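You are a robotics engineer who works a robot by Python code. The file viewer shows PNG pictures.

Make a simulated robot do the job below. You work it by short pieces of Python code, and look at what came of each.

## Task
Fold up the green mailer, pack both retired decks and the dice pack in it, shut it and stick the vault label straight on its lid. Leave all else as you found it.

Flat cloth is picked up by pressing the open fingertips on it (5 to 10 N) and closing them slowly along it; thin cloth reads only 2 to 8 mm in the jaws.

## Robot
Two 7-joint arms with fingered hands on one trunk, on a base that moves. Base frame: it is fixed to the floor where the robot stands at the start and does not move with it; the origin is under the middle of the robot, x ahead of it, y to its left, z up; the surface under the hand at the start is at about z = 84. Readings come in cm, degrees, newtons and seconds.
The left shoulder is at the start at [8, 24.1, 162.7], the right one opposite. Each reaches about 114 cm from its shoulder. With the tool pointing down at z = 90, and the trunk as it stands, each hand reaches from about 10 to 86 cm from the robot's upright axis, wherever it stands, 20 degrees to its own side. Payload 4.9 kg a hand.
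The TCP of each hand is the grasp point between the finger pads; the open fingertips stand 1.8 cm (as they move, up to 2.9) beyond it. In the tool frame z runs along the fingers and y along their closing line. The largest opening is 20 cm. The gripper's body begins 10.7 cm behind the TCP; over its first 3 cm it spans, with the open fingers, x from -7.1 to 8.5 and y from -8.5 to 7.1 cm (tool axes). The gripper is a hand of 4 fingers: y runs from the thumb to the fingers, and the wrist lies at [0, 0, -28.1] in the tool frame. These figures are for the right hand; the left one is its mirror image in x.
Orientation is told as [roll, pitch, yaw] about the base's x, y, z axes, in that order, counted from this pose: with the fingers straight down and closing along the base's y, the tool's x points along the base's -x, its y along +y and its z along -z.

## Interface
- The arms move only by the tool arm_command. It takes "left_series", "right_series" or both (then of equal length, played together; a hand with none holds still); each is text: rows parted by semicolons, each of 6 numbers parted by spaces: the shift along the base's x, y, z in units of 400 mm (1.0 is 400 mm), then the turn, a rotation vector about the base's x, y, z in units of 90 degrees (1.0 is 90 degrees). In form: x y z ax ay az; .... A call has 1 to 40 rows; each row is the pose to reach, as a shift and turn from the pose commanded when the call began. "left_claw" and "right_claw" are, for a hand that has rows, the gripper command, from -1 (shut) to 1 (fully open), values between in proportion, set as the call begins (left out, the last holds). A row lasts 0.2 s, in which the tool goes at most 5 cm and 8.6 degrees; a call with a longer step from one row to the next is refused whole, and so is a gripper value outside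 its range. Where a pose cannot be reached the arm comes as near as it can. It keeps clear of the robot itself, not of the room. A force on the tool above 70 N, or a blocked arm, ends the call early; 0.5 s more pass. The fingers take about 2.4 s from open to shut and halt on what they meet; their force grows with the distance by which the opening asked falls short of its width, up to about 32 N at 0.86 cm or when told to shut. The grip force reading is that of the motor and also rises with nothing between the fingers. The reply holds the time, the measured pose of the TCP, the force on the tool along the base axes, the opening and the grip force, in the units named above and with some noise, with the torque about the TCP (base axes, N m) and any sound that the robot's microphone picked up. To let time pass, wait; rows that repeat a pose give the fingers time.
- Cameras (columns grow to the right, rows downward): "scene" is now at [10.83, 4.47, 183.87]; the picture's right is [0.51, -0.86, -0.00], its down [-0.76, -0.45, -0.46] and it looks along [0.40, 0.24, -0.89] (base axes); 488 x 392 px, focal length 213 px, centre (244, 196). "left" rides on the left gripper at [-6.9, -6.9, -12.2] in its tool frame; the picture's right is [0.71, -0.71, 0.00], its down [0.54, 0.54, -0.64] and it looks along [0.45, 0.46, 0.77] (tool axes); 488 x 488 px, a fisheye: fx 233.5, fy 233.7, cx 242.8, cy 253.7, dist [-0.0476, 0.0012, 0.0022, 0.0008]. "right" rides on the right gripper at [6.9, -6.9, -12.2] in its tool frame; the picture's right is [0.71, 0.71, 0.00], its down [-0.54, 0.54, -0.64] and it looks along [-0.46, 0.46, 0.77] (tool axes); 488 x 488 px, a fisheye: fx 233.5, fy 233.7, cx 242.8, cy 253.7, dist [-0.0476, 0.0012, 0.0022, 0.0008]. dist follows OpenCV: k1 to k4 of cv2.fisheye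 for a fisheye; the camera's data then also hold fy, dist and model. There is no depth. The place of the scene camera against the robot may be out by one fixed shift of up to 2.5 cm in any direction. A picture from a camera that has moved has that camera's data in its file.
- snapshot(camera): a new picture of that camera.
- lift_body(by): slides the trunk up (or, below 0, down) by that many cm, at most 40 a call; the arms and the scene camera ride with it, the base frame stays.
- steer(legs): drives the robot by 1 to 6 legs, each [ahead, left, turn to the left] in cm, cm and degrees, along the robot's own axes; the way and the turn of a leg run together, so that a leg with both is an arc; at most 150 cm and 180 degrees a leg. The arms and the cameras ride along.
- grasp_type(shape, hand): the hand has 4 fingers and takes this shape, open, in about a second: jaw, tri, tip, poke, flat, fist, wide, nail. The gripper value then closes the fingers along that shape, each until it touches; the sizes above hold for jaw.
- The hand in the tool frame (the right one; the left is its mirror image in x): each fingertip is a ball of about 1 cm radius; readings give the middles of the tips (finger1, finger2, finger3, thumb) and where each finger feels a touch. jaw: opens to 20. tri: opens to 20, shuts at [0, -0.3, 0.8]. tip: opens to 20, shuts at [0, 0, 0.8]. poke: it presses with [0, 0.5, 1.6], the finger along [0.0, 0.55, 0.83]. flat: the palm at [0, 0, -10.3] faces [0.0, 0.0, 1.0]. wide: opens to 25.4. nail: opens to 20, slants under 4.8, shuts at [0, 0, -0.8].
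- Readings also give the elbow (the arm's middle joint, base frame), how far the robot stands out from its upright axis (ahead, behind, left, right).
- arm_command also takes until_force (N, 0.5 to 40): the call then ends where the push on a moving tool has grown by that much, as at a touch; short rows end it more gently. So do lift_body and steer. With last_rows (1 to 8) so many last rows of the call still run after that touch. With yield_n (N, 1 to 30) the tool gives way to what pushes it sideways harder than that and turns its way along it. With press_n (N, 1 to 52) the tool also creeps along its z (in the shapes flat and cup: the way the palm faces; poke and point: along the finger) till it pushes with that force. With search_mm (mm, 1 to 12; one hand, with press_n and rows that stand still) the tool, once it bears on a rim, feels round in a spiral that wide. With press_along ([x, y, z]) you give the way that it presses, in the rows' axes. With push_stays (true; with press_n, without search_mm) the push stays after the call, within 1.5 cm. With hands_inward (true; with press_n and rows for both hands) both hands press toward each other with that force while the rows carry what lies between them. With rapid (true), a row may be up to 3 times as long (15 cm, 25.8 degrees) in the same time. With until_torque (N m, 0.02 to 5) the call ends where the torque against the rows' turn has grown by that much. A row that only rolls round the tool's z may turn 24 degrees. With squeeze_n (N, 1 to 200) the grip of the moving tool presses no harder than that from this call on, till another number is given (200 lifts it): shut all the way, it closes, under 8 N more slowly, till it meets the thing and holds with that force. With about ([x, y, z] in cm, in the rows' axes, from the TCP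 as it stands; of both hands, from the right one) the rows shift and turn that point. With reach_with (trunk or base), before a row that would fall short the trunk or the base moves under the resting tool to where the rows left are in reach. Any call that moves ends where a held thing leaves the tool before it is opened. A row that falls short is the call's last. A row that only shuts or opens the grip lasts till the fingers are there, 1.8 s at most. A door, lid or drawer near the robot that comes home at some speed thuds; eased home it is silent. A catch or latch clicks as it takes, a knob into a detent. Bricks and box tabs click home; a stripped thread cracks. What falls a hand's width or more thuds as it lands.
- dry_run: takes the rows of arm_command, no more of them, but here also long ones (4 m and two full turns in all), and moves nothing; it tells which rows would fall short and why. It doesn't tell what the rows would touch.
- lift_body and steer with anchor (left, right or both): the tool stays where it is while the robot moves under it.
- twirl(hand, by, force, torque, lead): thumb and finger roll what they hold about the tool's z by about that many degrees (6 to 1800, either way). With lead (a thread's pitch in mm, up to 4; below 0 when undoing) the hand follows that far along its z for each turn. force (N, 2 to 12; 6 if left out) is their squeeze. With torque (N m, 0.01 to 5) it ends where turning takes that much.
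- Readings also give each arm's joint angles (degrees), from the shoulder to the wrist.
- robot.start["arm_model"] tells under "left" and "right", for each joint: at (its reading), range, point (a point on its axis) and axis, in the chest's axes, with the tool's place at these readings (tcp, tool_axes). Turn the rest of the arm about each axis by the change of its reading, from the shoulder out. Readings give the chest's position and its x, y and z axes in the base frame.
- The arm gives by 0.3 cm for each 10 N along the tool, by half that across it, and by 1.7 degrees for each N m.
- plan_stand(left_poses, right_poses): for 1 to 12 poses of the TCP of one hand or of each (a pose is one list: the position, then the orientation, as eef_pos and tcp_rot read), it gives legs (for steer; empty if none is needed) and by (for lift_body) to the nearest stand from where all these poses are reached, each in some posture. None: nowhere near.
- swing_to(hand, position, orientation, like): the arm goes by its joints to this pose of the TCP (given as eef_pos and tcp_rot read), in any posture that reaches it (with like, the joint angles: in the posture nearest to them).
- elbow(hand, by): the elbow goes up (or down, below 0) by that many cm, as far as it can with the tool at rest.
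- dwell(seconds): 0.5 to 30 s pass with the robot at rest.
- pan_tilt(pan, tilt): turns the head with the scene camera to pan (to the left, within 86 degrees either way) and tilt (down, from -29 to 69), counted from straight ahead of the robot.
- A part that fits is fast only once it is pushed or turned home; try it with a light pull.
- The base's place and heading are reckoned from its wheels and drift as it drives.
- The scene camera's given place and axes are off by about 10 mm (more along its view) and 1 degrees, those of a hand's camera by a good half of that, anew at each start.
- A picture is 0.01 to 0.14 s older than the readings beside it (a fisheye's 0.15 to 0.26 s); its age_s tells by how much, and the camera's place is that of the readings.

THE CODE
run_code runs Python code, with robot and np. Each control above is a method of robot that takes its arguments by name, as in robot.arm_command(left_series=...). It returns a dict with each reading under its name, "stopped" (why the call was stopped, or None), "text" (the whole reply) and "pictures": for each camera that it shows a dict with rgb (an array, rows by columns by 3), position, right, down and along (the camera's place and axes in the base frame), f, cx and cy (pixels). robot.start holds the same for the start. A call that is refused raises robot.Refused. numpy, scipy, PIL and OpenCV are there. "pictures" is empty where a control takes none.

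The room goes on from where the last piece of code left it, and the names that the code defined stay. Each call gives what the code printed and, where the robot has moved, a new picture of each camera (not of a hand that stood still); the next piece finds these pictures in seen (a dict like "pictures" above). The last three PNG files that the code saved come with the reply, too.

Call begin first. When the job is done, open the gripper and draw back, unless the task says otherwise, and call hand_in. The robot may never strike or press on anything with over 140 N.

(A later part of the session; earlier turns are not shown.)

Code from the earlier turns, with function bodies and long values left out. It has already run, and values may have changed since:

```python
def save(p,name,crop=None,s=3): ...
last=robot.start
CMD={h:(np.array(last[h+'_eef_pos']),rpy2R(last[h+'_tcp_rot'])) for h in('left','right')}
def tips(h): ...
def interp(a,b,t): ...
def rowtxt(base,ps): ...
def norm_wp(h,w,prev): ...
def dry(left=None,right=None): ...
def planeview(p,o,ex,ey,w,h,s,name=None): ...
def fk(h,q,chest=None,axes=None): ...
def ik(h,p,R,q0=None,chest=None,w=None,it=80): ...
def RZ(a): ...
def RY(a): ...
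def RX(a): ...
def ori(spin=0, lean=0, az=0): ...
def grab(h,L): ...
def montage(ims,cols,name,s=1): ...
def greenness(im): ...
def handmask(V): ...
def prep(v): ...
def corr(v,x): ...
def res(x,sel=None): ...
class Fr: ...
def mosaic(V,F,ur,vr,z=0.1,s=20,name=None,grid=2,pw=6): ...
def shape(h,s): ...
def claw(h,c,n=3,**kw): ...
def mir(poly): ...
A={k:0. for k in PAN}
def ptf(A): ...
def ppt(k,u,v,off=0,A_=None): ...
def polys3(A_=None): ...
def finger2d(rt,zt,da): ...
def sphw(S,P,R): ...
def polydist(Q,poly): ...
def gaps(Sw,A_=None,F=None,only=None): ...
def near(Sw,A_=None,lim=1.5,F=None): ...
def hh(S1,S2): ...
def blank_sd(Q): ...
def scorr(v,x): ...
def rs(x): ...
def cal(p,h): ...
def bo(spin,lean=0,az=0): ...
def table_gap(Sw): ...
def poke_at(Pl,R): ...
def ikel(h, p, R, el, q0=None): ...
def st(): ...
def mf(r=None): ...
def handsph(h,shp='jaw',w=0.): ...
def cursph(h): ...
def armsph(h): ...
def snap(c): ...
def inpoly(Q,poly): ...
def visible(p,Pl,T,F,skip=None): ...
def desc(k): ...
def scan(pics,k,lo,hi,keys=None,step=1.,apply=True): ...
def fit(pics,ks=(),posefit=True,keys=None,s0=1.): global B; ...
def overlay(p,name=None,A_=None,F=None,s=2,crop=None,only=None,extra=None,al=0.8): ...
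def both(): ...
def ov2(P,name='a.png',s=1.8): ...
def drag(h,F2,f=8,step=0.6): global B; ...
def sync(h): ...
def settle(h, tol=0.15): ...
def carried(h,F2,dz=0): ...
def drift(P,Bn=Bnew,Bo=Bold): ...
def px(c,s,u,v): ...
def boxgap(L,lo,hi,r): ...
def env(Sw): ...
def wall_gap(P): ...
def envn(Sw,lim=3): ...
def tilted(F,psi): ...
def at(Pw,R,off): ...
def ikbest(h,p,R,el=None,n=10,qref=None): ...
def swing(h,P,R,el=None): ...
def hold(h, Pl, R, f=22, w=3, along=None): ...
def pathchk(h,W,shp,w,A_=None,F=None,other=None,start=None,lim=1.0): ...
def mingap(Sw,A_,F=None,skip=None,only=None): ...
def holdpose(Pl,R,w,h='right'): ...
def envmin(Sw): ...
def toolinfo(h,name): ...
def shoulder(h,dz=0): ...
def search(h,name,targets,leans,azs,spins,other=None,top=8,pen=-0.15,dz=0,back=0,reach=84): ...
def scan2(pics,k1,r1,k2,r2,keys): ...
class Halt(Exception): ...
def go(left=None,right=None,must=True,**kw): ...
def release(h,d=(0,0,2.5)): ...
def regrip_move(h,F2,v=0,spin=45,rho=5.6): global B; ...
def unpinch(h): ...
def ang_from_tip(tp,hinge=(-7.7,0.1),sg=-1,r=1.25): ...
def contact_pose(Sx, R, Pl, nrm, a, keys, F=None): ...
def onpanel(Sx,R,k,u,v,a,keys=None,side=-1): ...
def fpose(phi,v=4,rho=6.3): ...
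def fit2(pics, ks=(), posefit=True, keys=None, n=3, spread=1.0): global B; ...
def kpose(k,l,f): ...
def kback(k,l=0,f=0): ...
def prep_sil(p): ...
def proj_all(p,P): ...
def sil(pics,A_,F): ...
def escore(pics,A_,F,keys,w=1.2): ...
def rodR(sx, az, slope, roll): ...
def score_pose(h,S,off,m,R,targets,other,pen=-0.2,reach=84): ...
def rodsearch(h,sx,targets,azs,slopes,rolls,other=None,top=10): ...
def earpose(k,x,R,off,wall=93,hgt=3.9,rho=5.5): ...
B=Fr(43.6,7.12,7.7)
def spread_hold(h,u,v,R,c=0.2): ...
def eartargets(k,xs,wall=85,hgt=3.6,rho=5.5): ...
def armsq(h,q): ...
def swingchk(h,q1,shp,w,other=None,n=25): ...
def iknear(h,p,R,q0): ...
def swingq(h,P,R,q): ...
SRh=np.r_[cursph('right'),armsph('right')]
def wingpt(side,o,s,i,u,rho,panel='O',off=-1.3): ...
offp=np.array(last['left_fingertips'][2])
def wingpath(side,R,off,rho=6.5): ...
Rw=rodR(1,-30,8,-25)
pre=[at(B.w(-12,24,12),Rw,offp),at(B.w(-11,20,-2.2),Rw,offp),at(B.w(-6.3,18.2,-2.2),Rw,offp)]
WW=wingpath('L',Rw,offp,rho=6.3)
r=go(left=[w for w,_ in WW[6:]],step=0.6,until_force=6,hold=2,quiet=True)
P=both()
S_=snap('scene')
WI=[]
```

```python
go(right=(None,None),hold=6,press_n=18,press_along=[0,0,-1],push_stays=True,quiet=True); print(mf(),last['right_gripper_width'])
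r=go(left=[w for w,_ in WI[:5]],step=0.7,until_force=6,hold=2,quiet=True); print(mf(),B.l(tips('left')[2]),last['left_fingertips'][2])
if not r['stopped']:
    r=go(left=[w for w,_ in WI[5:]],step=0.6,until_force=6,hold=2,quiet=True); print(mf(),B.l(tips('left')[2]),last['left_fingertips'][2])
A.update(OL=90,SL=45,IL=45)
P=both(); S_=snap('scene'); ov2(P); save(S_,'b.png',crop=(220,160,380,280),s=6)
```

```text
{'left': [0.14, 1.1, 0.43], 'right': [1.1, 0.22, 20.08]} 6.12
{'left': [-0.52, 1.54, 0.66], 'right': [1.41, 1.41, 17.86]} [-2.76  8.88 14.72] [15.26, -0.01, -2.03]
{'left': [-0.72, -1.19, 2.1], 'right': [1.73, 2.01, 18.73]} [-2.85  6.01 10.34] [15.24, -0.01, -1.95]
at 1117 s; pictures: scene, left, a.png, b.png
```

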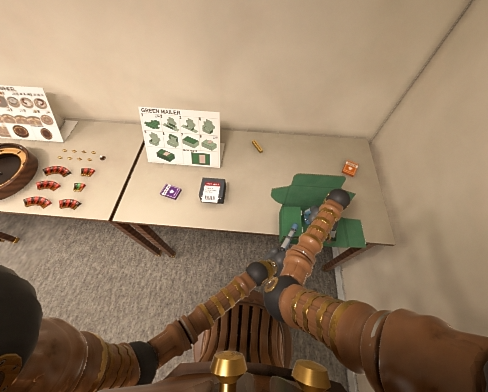

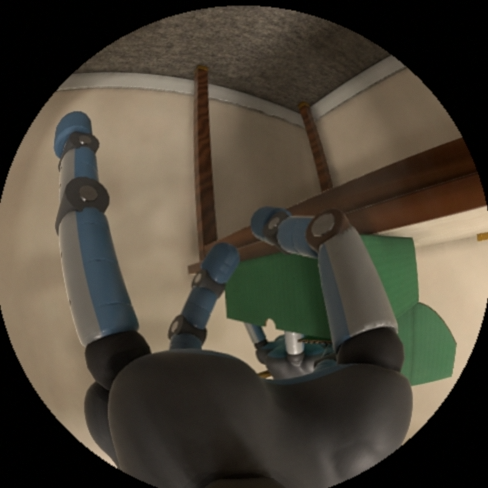

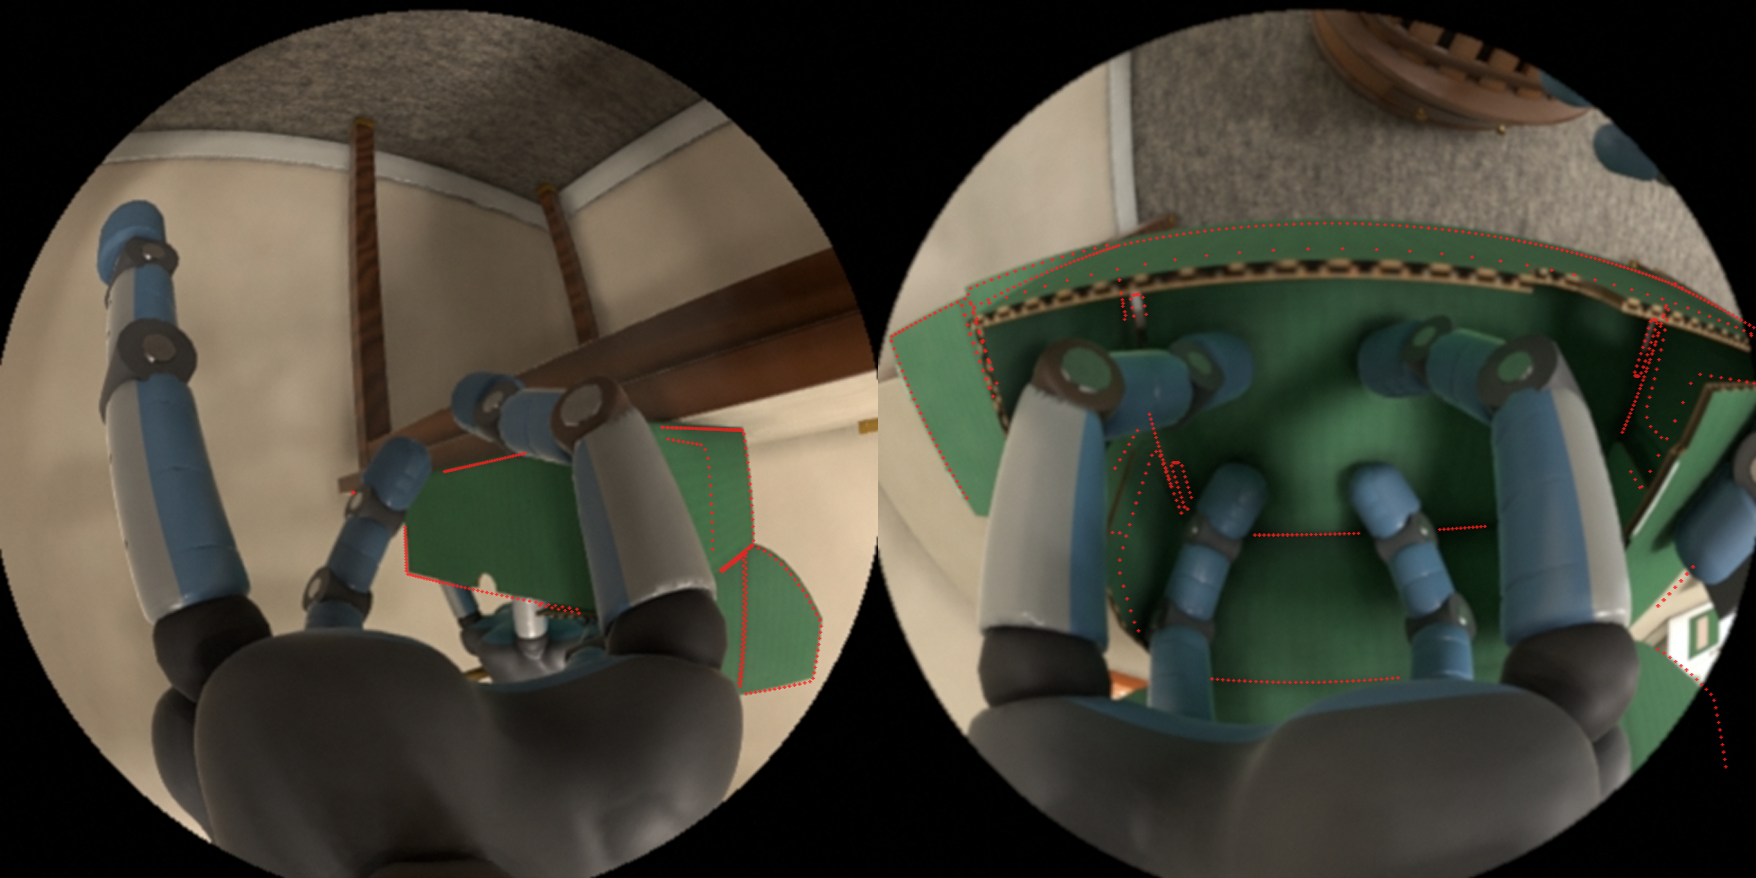

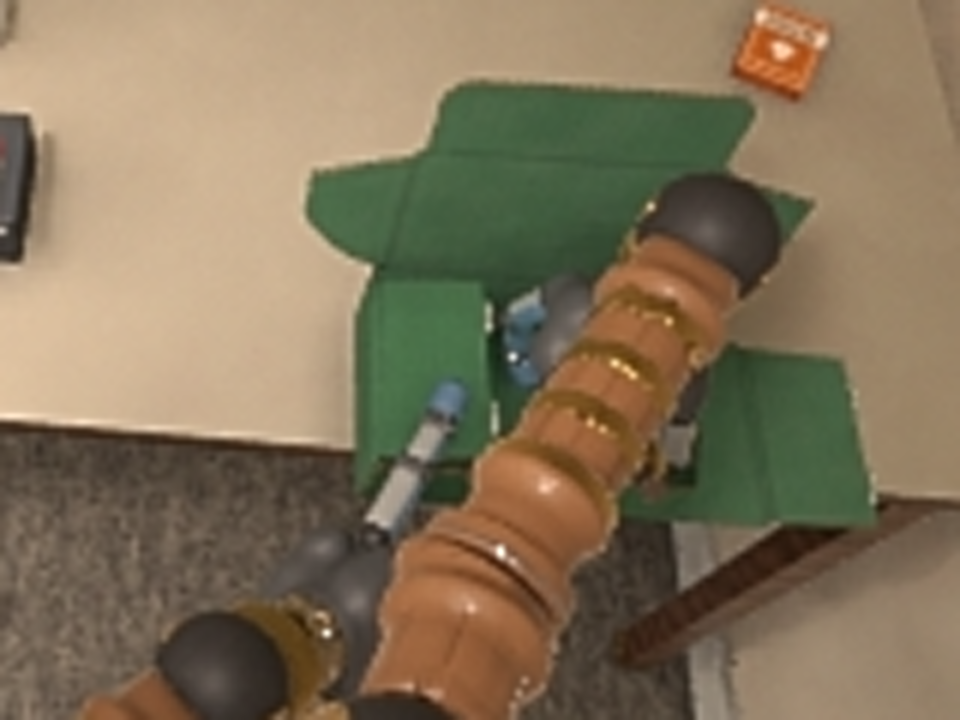

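```python
A.update(F=88,K=86)
SRh=np.r_[cursph('right'),armsph('right')]
T=[]
for s in (45,55,62,69):
    p,a=wingpt('L',90,s,s,-2,5.5,'I'); T.append((p,a,['IL']))
for o in rodsearch('left',1,T,range(-60,1,10),range(30,70,8),range(-60,61,20),other=SRh,top=14): print(o)
```

```text
(5.7, -60, 46, -60, 'envf', 67, 40)
(5.6, -50, 38, -60, 'pan', 66, 44)
(5.6, -50, 38, -40, 'pan', 65, 30)
(5.5, -40, 38, -40, 'pan', 65, 30)
(5.4, -50, 46, -40, 'hh', 65, 27)
(5.2, -60, 46, -40, 'pan', 67, 27)
(5.1, -60, 54, -40, 'hh', 68, 25)
(5.1, -60, 54, 0, 'hh', 67, 6)
(5.1, -40, 38, -60, 'hh', 65, 44)
(5.1, -30, 30, -40, 'hh', 65, 35)
(5.0, -60, 54, -20, 'pan', 67, 14)
(5.0, -30, 30, -60, 'hh', 66, 48)
(4.9, -60, 38, -40, 'pan', 67, 30)
(4.9, -60, 46, -20, 'pan', 66, 13)
at 1117 s; pictures: none, as the robot has not moved
```

```python
Rw2=rodR(1,-42,42,-40); offd=np.array([15.1,0,-1.8])
tip0=tips('left')[2]
W=[at(tip0,interp((tip0,Rw),(tip0,Rw2),t)[1],offd) for t in (0.25,0.5,0.75,1)]
WI2=[]
for s in (50,56,62,68,72):
    p,a=wingpt('L',90,s,s,-2.5,5.5,'I'); WI2.append((at(B.w(p),Rw2,offd),a))
    S=sphw(handsph('left','tip',2),*WI2[-1][0]); print(s,p.round(1),near(S,a,2),round(hh(S,SRh),1))
print(robot.dry_run(left_series=rowtxt(CMD['left'],W+[w for w,_ in WI2]))['text'].split('\n')[0])
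r=go(left=W,step=1.2,ang=3,until_force=5,hold=1,quiet=True); print(mf(),B.l(tips('left')[2]),last['left_fingertips'][2]); st()
if not r['stopped']:
    r=go(left=[w for w,_ in WI2],step=0.5,until_force=5,hold=2,quiet=True); print(mf(),B.l(tips('left')[2]),last['left_fingertips'][2])
A.update(OL=90,SL=68,IL=68)
P=both(); S_=snap('scene'); ov2(P); save(S_,'b.png',crop=(220,160,380,280),s=6)
```

```text
50 [-2.5  5.7  9.1] {'IL': (-0.43, 2.9, [-3.2, 26.5, -0.8])} 3.5
56 [-2.5  5.7  7.9] {'IL': (-0.39, 2.9, [-3.2, 26.6, -0.8])} 3.3
62 [-2.5  5.9  6.7] {'F': (1.93, 1.7, [-16.3, 7.7, 3.1]), 'SL': (1.95, 1.2, [-5.5, 23.8, -0.4]), 'IL': (-0.32, 2.9, [-3.2, 26.6, -0.9])} 3.6
68 [-2.5  6.4  5.6] {'F': (1.63, 1.4, [-16.1, 8.7, 2.9]), 'FL': (1.75, 1.2, [-17.0, 14.0, 2.5]), 'OL': (1.58, 0.9, [-5.8, 22.1, 2.1]), 'SL': (0.94, 1.2, [-5.5, 22.9, 0.0]), 'IL': (-0.24, 2.9, [-3.2, 26.7, -1.0])} 4.3
72 [-2.5  6.9  4.9] {'F': (1.29, 0.8, [-17.8, 10.8, 1.7]), 'FL': (1.03, 1.2, [-16.3, 14.0, 2.1]), 'OL': (0.79, 0.9, [-5.8, 21.4, 1.6]), 'SL': (0.17, 0.9, [-5.8, 22.0, -0.7]), 'IL': (-0.21, 2.5, [-3.9, 25.7, -1.0])} 4.9
every row is in reach
{'left': None, 'right': None} [-2.66  6.11 10.44] [15.2, -0.02, -1.99]
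left B [-17.69   8.83   9.16] q [-20.8, -6.6, -18.8, 101.1, 24.2, -83.1, -63.1] elbow [-9.14, 38.68, 118.49] wall 92.3
right B [ 0.08 -5.18  2.21] q [-70.1, 24.1, 103.6, 90.0, -23.6, -84.5, -78.7] elbow [7.38, 8.59, 122.32] wall 59.8
{'left': [0.11, -1.23, 3.34], 'right': [-0.42, 1.75, 18.62]} [-2.3   6.84  5.21] [15.3, 0.02, -1.98]
at 1126 s; pictures: scene, left, a.png, b.png
```

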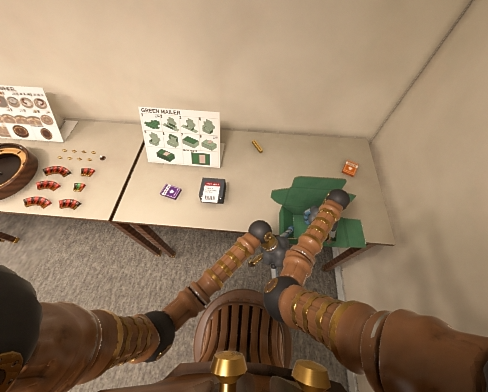

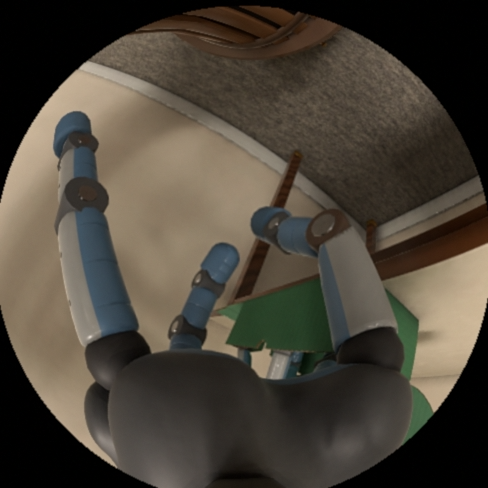

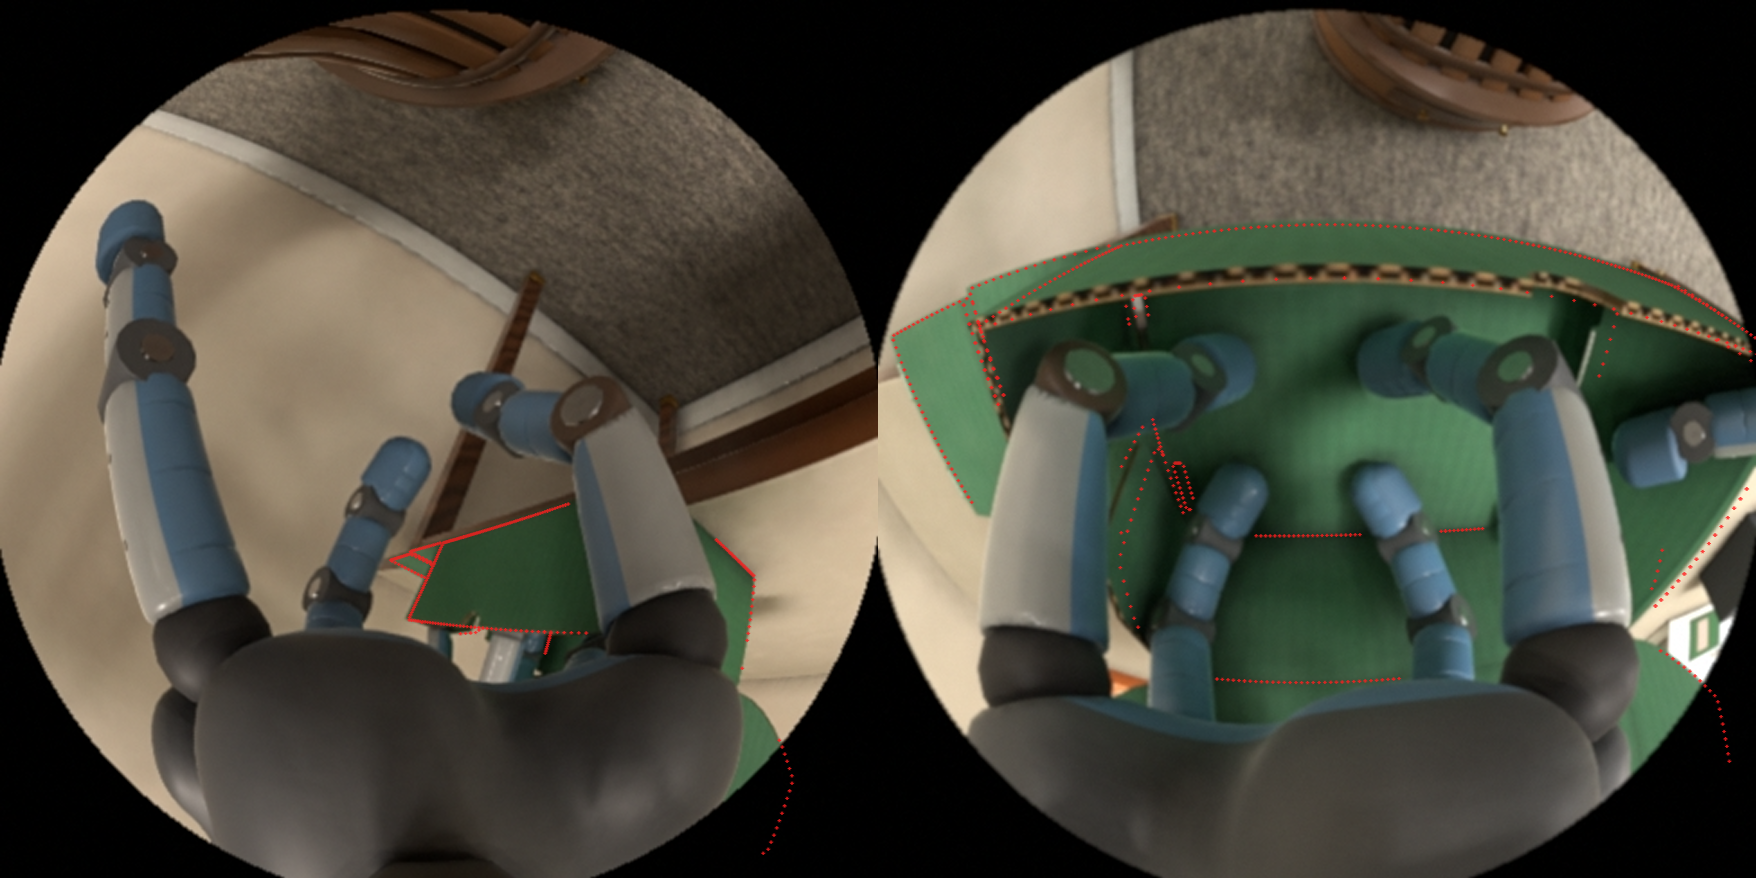

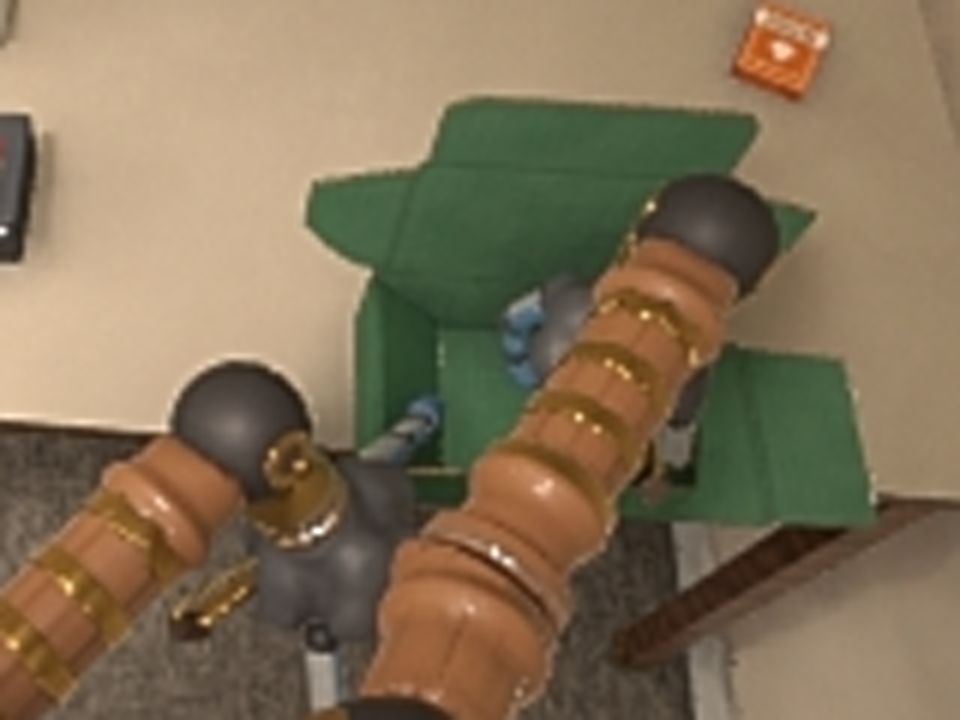

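```python
W=[]
for o,s in ((90,62),(90,54),(90,46),(88,38),(80,33),(70,28),(60,24),(52,20)):
    p,a=wingpt('L',o,s,s,-2.5,5.5,'I'); W.append(at(B.w(p),Rw2,offd)); print(p.round(1))
go(left=W,step=1.0,hold=2,quiet=True); print(mf())
go(left=(CMD['left'][0]+B.R@np.array([-4,6,3.]),None),step=2,quiet=True)
A.update(OL=60,SL=32,IL=32)
P=both(); S_=snap('scene'); ov2(P); save(S_,'b.png',crop=(220,160,380,280),s=6)
```

```text
[-2.5  5.9  6.7]
[-2.5  5.7  8.3]
[-2.5  5.8  9.9]
[-2.5  6.8 11.7]
[-2.5  9.2 13. ]
[-2.5 12.4 13.8]
[-2.5 15.6 13.6]
[-2.5 18.3 12.8]
{'left': [0.22, 0.11, -0.15], 'right': [0.19, 0.04, 17.62]}
at 1132 s; pictures: scene, left, a.png, b.png
```

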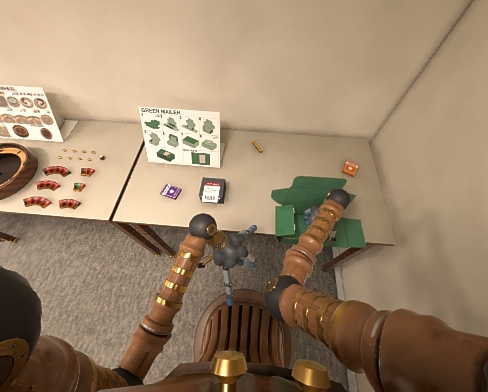

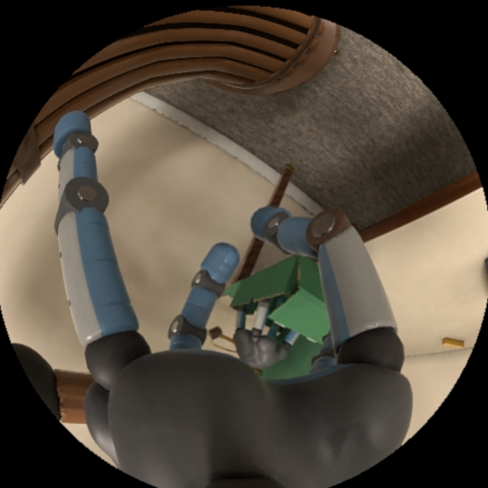

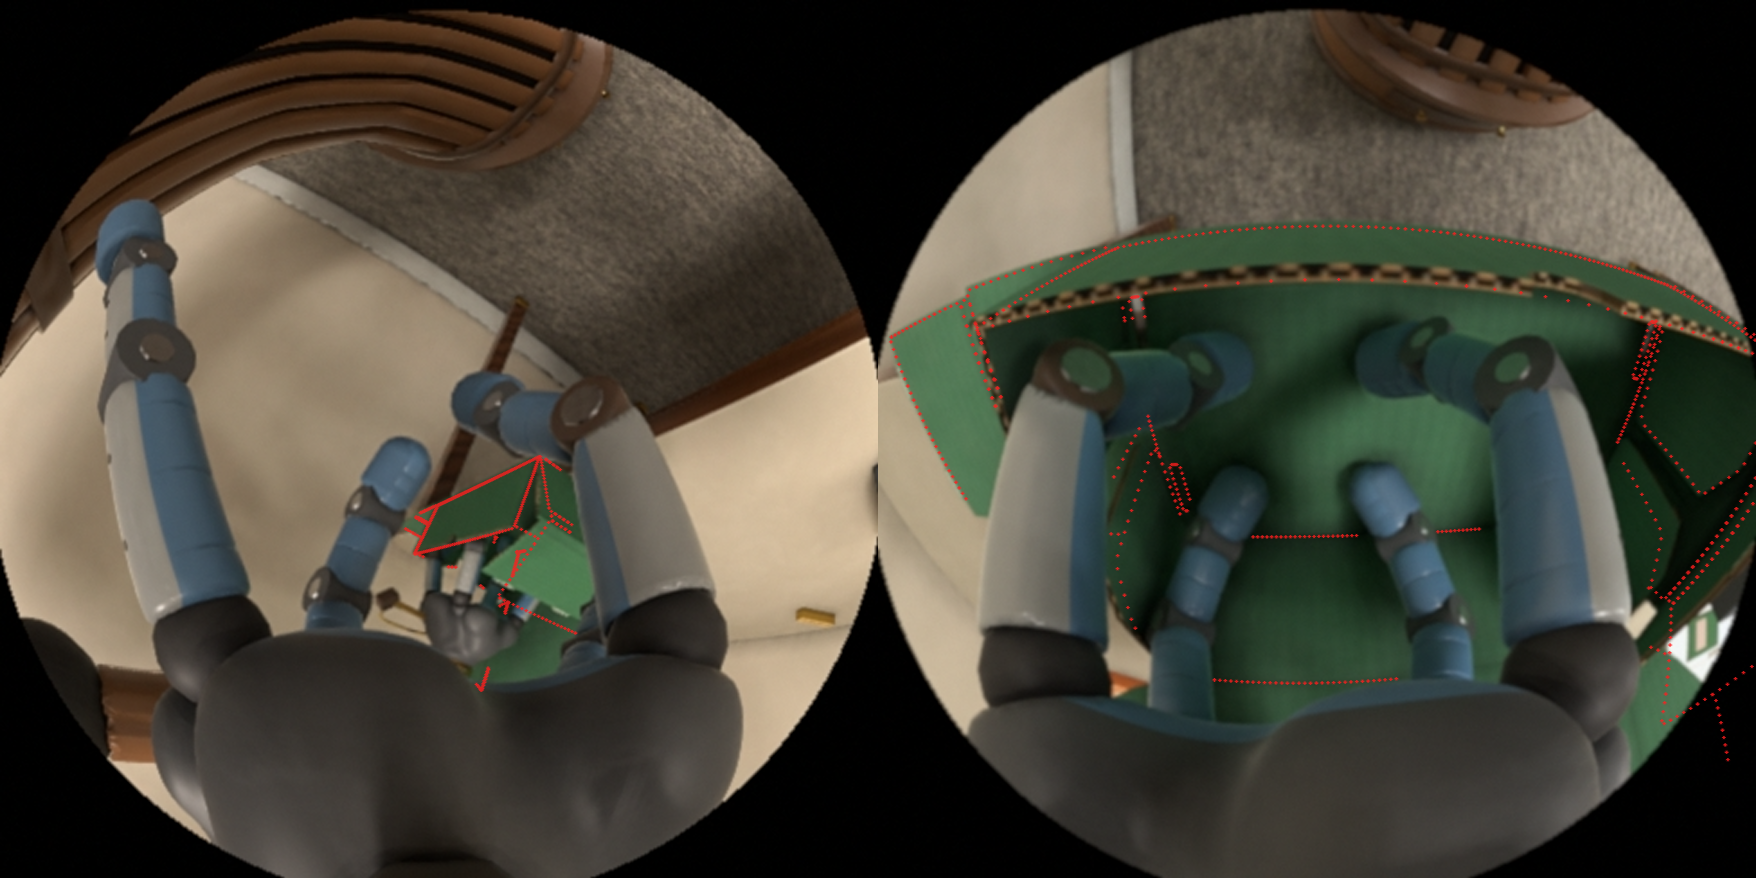

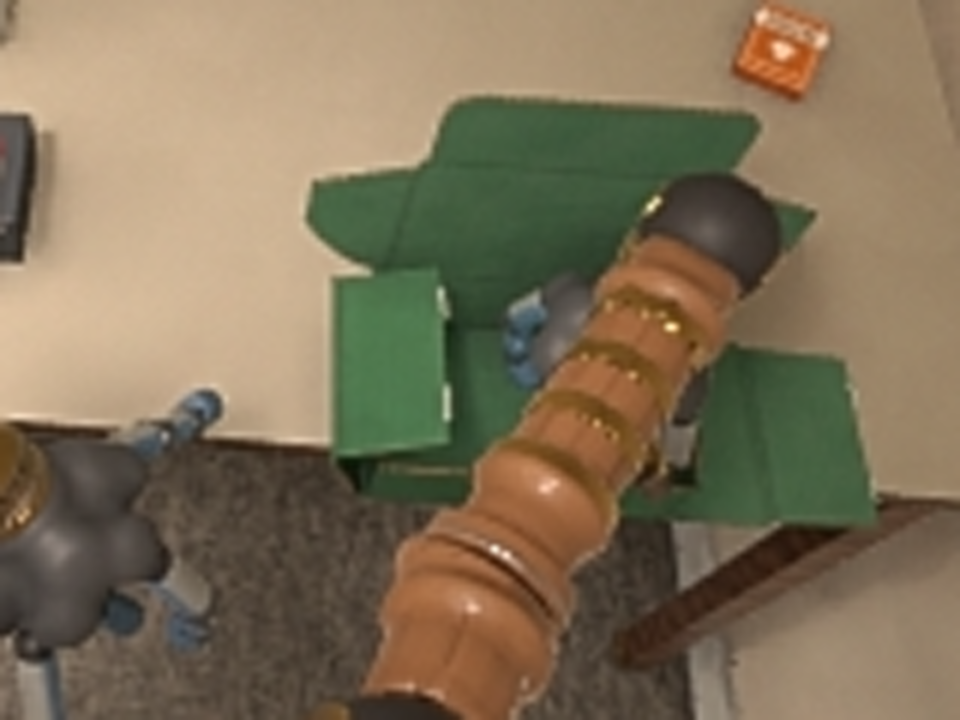

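```python
W=[(B.w(-12,28,18),bo(-180)),(B.w(-6,26,21),bo(-135))]
A.update(OL=68,SL=39,IL=39,K=89)
pathchk('left',W,'tip',2,other=SRh,lim=6)
go(left=W[:1],step=3,quiet=True)
shape('left','jaw'); claw('left',-0.25,n=12,squeeze_n=200)
go(left=W[1:],step=3,quiet=True); st(); print(last['left_fingertips'])
P=both(); fit2(P[:1],['OL','SL','IL','K','lid'],posefit=False,n=4,spread=2); ov2(P)
```

```text
{}
left B [-5.96 26.31 20.57] q [-17.1, 1.1, -13.8, 114.6, 0.3, -115.4, -12.5] elbow [-2.72, 38.13, 118.36] wall 90.6
right B [ 0.26 -5.03  2.15] q [-70.7, 24.1, 104.2, 90.5, -23.0, -84.3, -79.1] elbow [7.32, 8.94, 121.89] wall 60.1
[[-4.67, 0.06, 0.76], [0.04, 4.76, 0.74], [4.74, 0.09, 0.81], [-0.07, -4.66, 0.67]]
159 [44.63 -0.55] 11.1 {'OL': 68.0, 'SL': 49.6, 'IL': 39.4, 'K': 83.6, 'lid': 4.2}
141 [44.63 -0.55] 11.1 {'OL': 68.1, 'SL': 46.2, 'IL': 43.5, 'K': 88.9, 'lid': -3.4}
159 [44.63 -0.55] 11.1 {'OL': 67.6, 'SL': 51.4, 'IL': 43.0, 'K': 84.7, 'lid': 2.7}
163 [44.63 -0.55] 11.1 {'OL': 70.5, 'SL': 63.2, 'IL': 24.3, 'K': 84.6, 'lid': 2.8}
at 1142 s; pictures: scene, left, a.png
```

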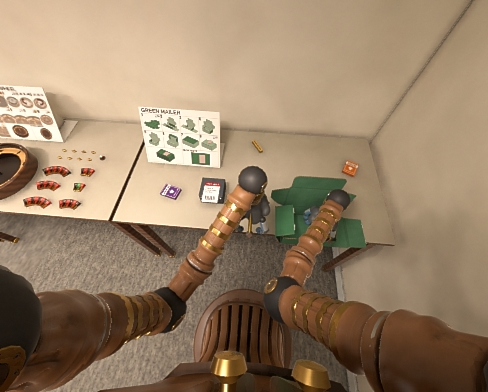

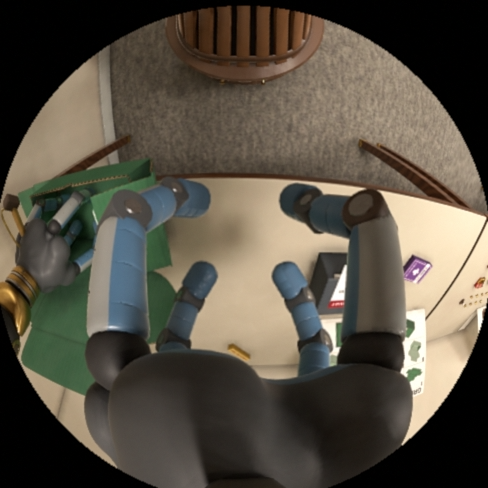

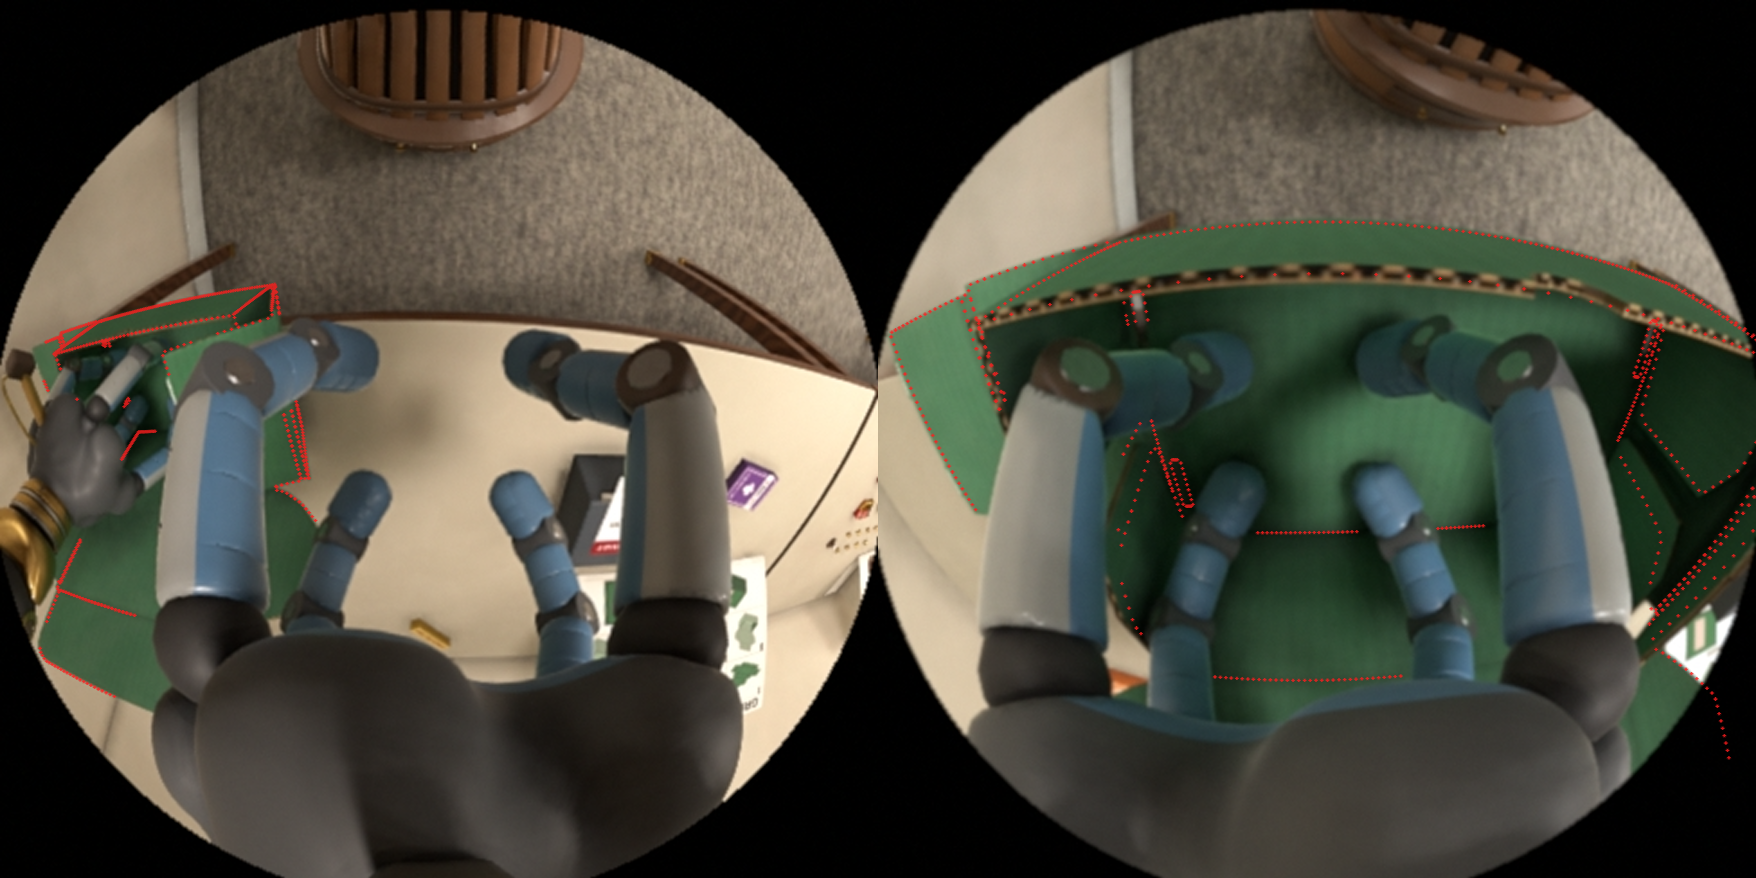

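```python
A.update(OL=69,SL=46,IL=42,K=86,lid=1)
def jawpose(side,R,vo,zo,w,u=0):
    # pose of a diagonal jaw whose outer pair of tips is at (|v|=vo, z=zo)
    sv=1 if side=='L' else -1; r=w/2+1
    T=np.array([[r,0,.8],[-r,0,.8],[0,r,.8],[0,-r,.8]])@R.T@B.R
    o=T[np.argsort(-sv*T[:,1])[:2]].mean(0)
    return (B.w(np.array([u,sv*vo,zo])-o),R)
Rj=bo(-135,10,-90)
path=[(16.3,13.5),(16.2,10),(16,7),(14.8,6),(13.6,5),(13.1,4),(13.1,3)]
SRh=np.r_[cursph('right'),armsph('right')]
for vo,zo in path:
    t=jawpose('L',Rj,vo,zo,7.5,-0.2); S=sphw(handsph('left','jaw',7.5),*t)
    print(vo,zo,B.l(t[0]).round(1),{k:v[:2] for k,v in gaps(S,only=['F','K','lid','DL','KL','FL','base']).items() if v[0]<2},round(hh(S,SRh),1))
print(robot.dry_run(left_series=rowtxt(CMD['left'],[jawpose('L',Rj,vo,zo,7.5,-0.2) for vo,zo in path]))['text'].split('\n')[0])
go(left=jawpose('L',Rj,16.3,13.5,7.5,-0.2),step=2,quiet=True); settle('left'); st(); print(B.l(tips('left')).round(1))
P=both(); ov2(P)
```

```text
16.3 13.5 [-0.2 13.1 14.9] {'DL': (1.96, 0.9)} 7.0
16.2 10 [-0.2 13.  11.4] {'lid': (1.93, 10.9), 'DL': (1.75, 0.9)} 6.8
16 7 [-0.2 12.8  8.4] {'lid': (1.77, 10.9), 'KL': (-0.13, 12.9), 'FL': (1.13, 22.9)} 6.1
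14.8 6 [-0.2 11.6  7.4] {'F': (1.94, 21.9), 'lid': (1.72, 10.9), 'DL': (1.96, 0.8), 'KL': (0.96, 12.9), 'FL': (1.63, 32.9)} 4.7
13.6 5 [-0.2 10.4  6.4] {'F': (1.72, 21.7), 'lid': (1.67, 10.9), 'DL': (1.82, 0.8), 'KL': (1.64, 2.9), 'FL': (0.43, 32.9)} 3.3
13.1 4 [-0.2  9.9  5.4] {'F': (1.51, 21.4), 'lid': (1.62, 10.9), 'DL': (1.94, 0.6), 'KL': (1.14, 2.9), 'FL': (-0.07, 32.9)} 2.7
13.1 3 [-0.2  9.9  4.4] {'F': (1.31, 21.2), 'K': (1.95, 11.2), 'lid': (1.56, 10.9), 'KL': (1.12, 2.9), 'FL': (-0.06, 32.9), 'base': (1.83, 32.9)} 2.6
every row is in reach
left B [-0.08 13.09 14.8 ] q [-18.0, 11.6, -19.6, 93.6, 11.9, -97.9, -3.6] elbow [4.8, 36.45, 120.11] wall 87.6
right B [ 0.08 -5.27  2.23] q [-70.5, 24.1, 104.0, 90.5, -23.3, -84.6, -78.9] elbow [7.55, 8.98, 121.87] wall 60.1
[[-3.3  9.7 14.6]
 [ 3.3  9.7 14.7]
 [ 3.3 16.2 13.4]
 [-3.4 16.2 13.6]]
at 1146 s; pictures: scene, left, a.png
```

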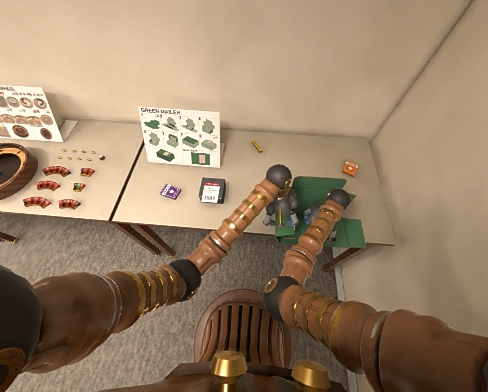

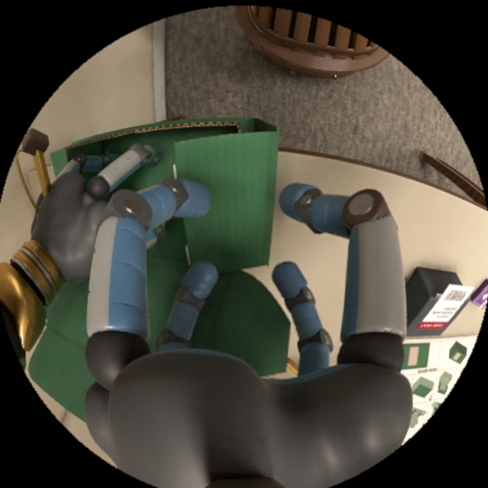

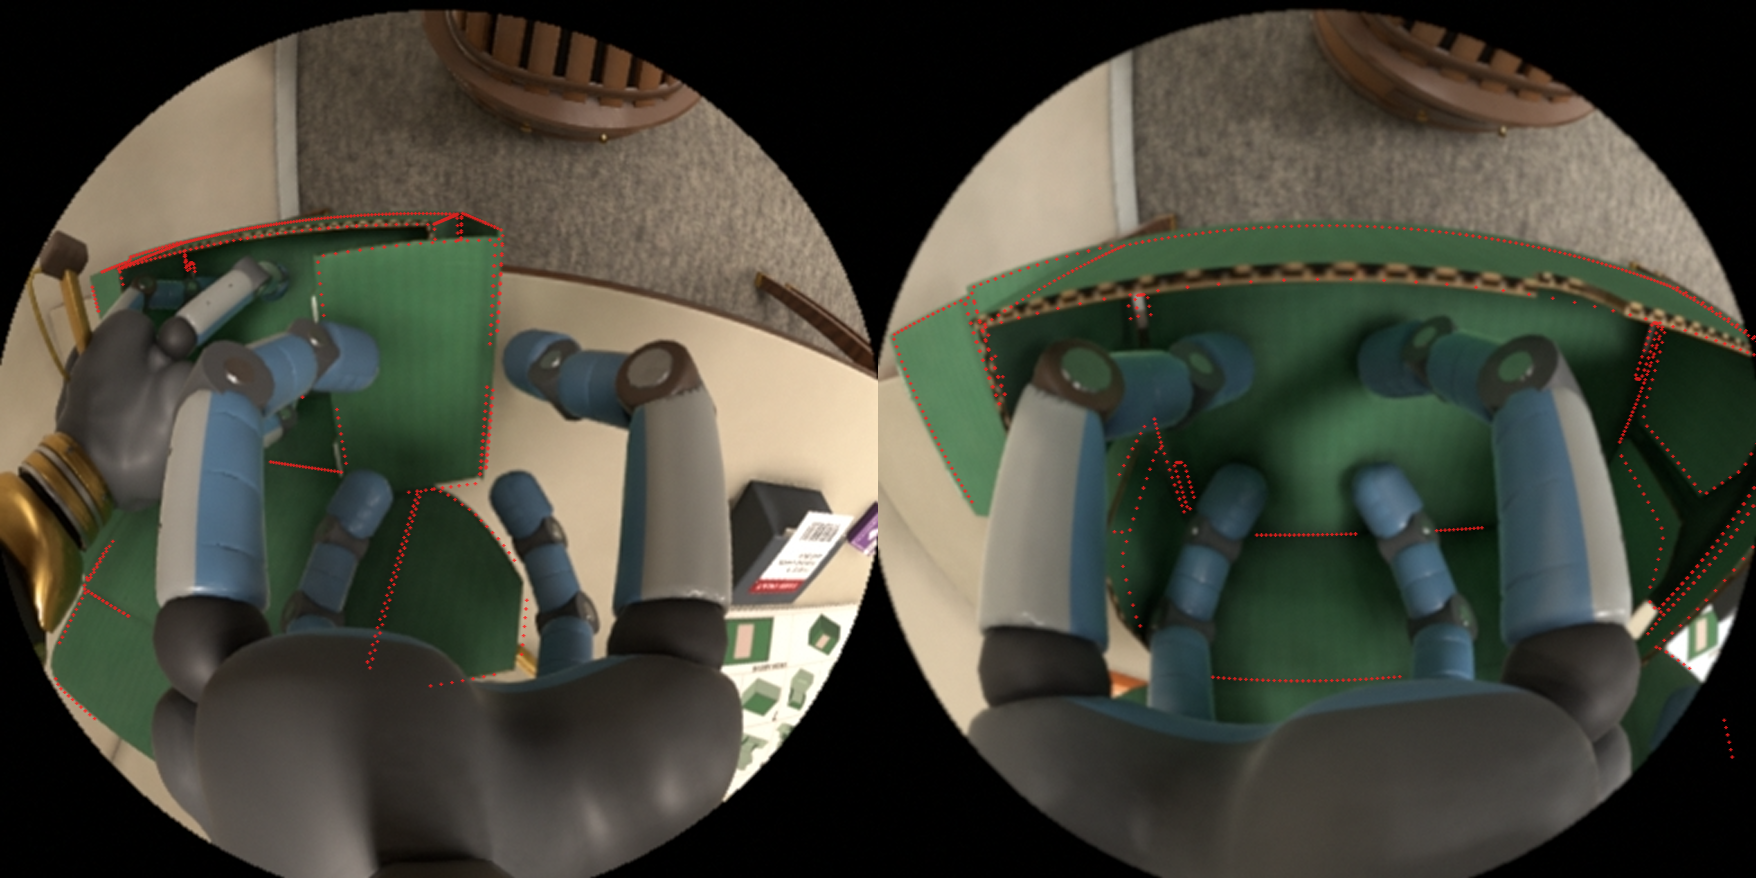

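```python
path=[(16,11),(15.3,9),(14.7,7.5),(13.9,6.2),(13.4,5.0)]
r=go(left=[jawpose('L',Rj,vo,zo,7.5,-0.2) for vo,zo in path],step=0.5,until_force=10,hold=2,quiet=True); print(mf(),last['left_ft_force']); print(B.l(tips('left')).round(1))
A.update(OL=89,SL=65,IL=60)
P=both(); ov2(P)
```

```text
STOPPED: stopped in row 15 (left hand): the force on the tool changed by as much as was asked; the commanded pose now l
{'left': None, 'right': None} [-1.0, 0.8, 2.6]
[[-3.4  8.4  9.6]
 [ 3.3  8.5  9.6]
 [ 3.4 15.   8.3]
 [-3.4 15.   8.5]]
at 1149 s; pictures: scene, left, a.png
```

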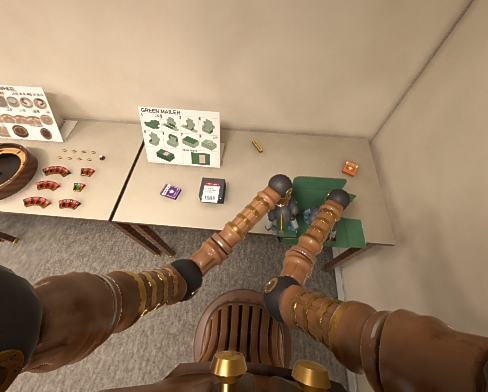

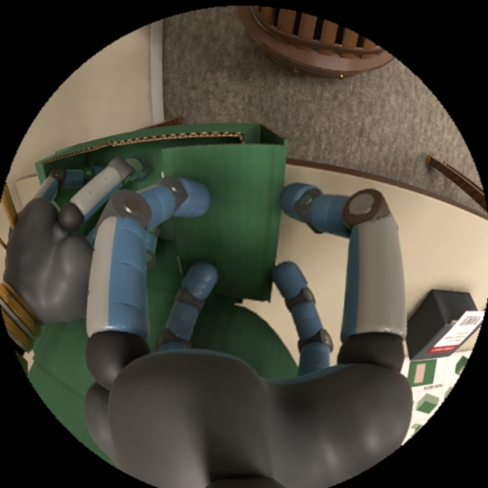

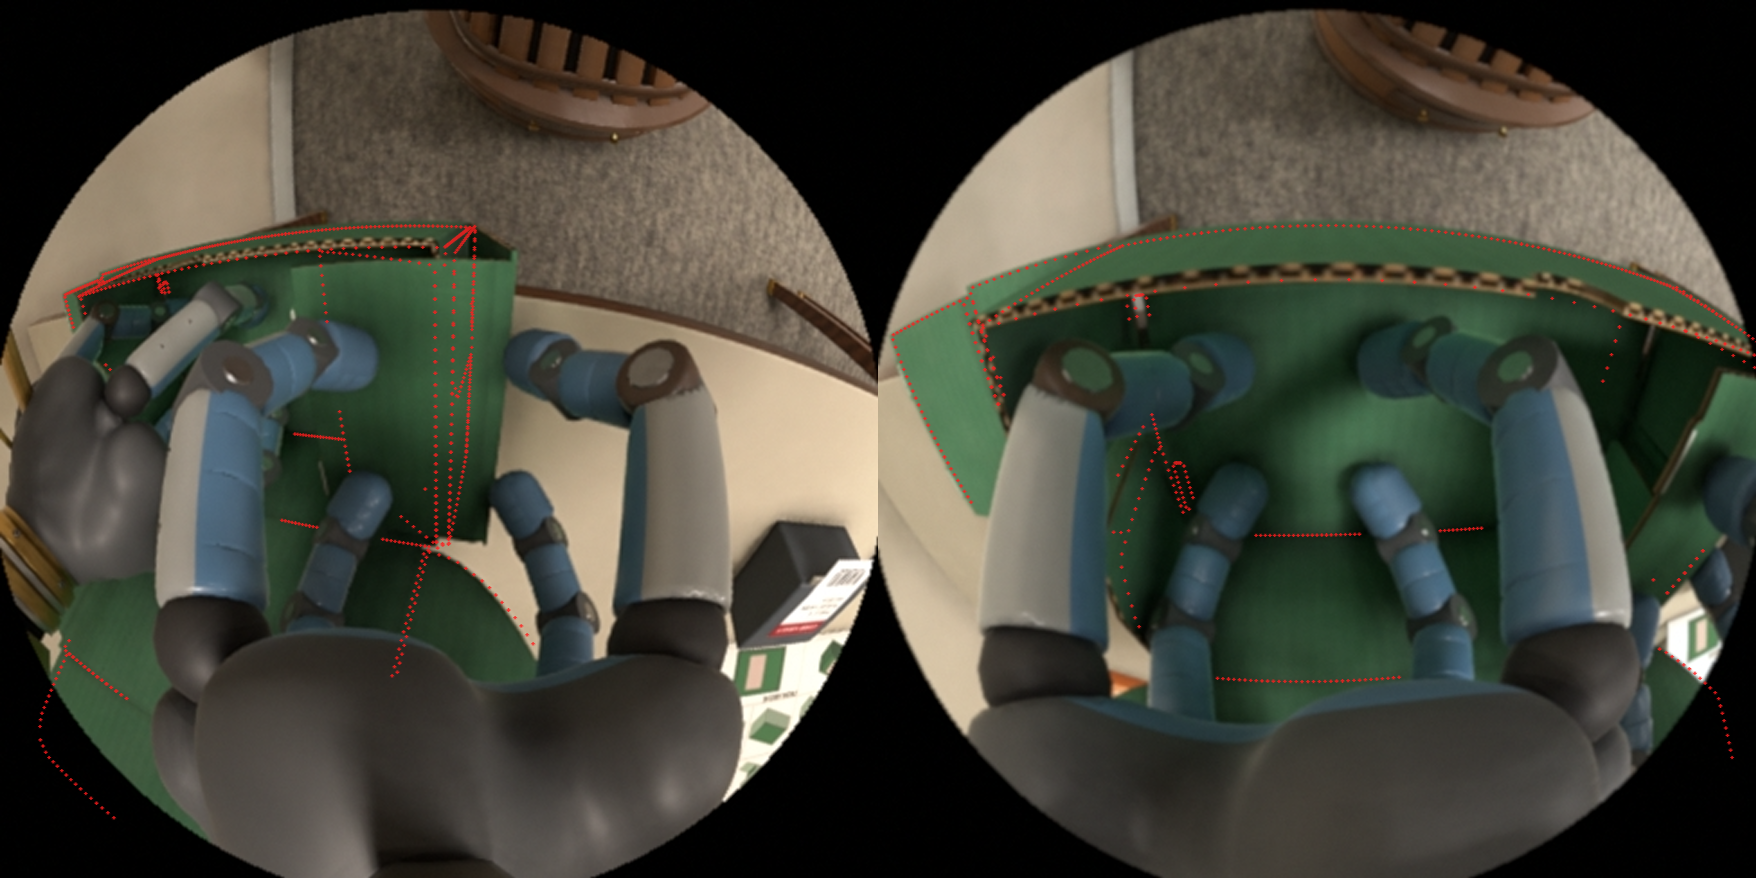

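```python
Rj2=bo(-135,20,-90)
W=[jawpose('L',Rj2,15.0,7.5,7.5,-0.2),jawpose('L',Rj2,14.1,7.4,7.5,-0.2),jawpose('L',Rj2,13.2,7.2,7.5,-0.2)]
for t in W:
    S=sphw(handsph('left','jaw',7.5),*t); print(round(hh(S,SRh),1),envn(S))
r=go(left=W,step=0.4,ang=2,until_force=8,hold=2,quiet=True); print(mf(),last['left_ft_force']); print(B.l(tips('left')).round(1))
A.update(OL=89,SL=55,IL=40)
P=both(); ov2(P)
```

```text
6.2 {}
5.3 {}
4.3 {}
{'left': [0.38, 0.78, 0.68], 'right': [-1.24, 0.7, 17.81]} [0.9, 0.7, 1.2]
[[-3.7  6.8  9.3]
 [ 3.   6.8  9.4]
 [ 3.  13.1  7.1]
 [-3.7 13.1  7.2]]
at 1153 s; pictures: scene, left, a.png
```

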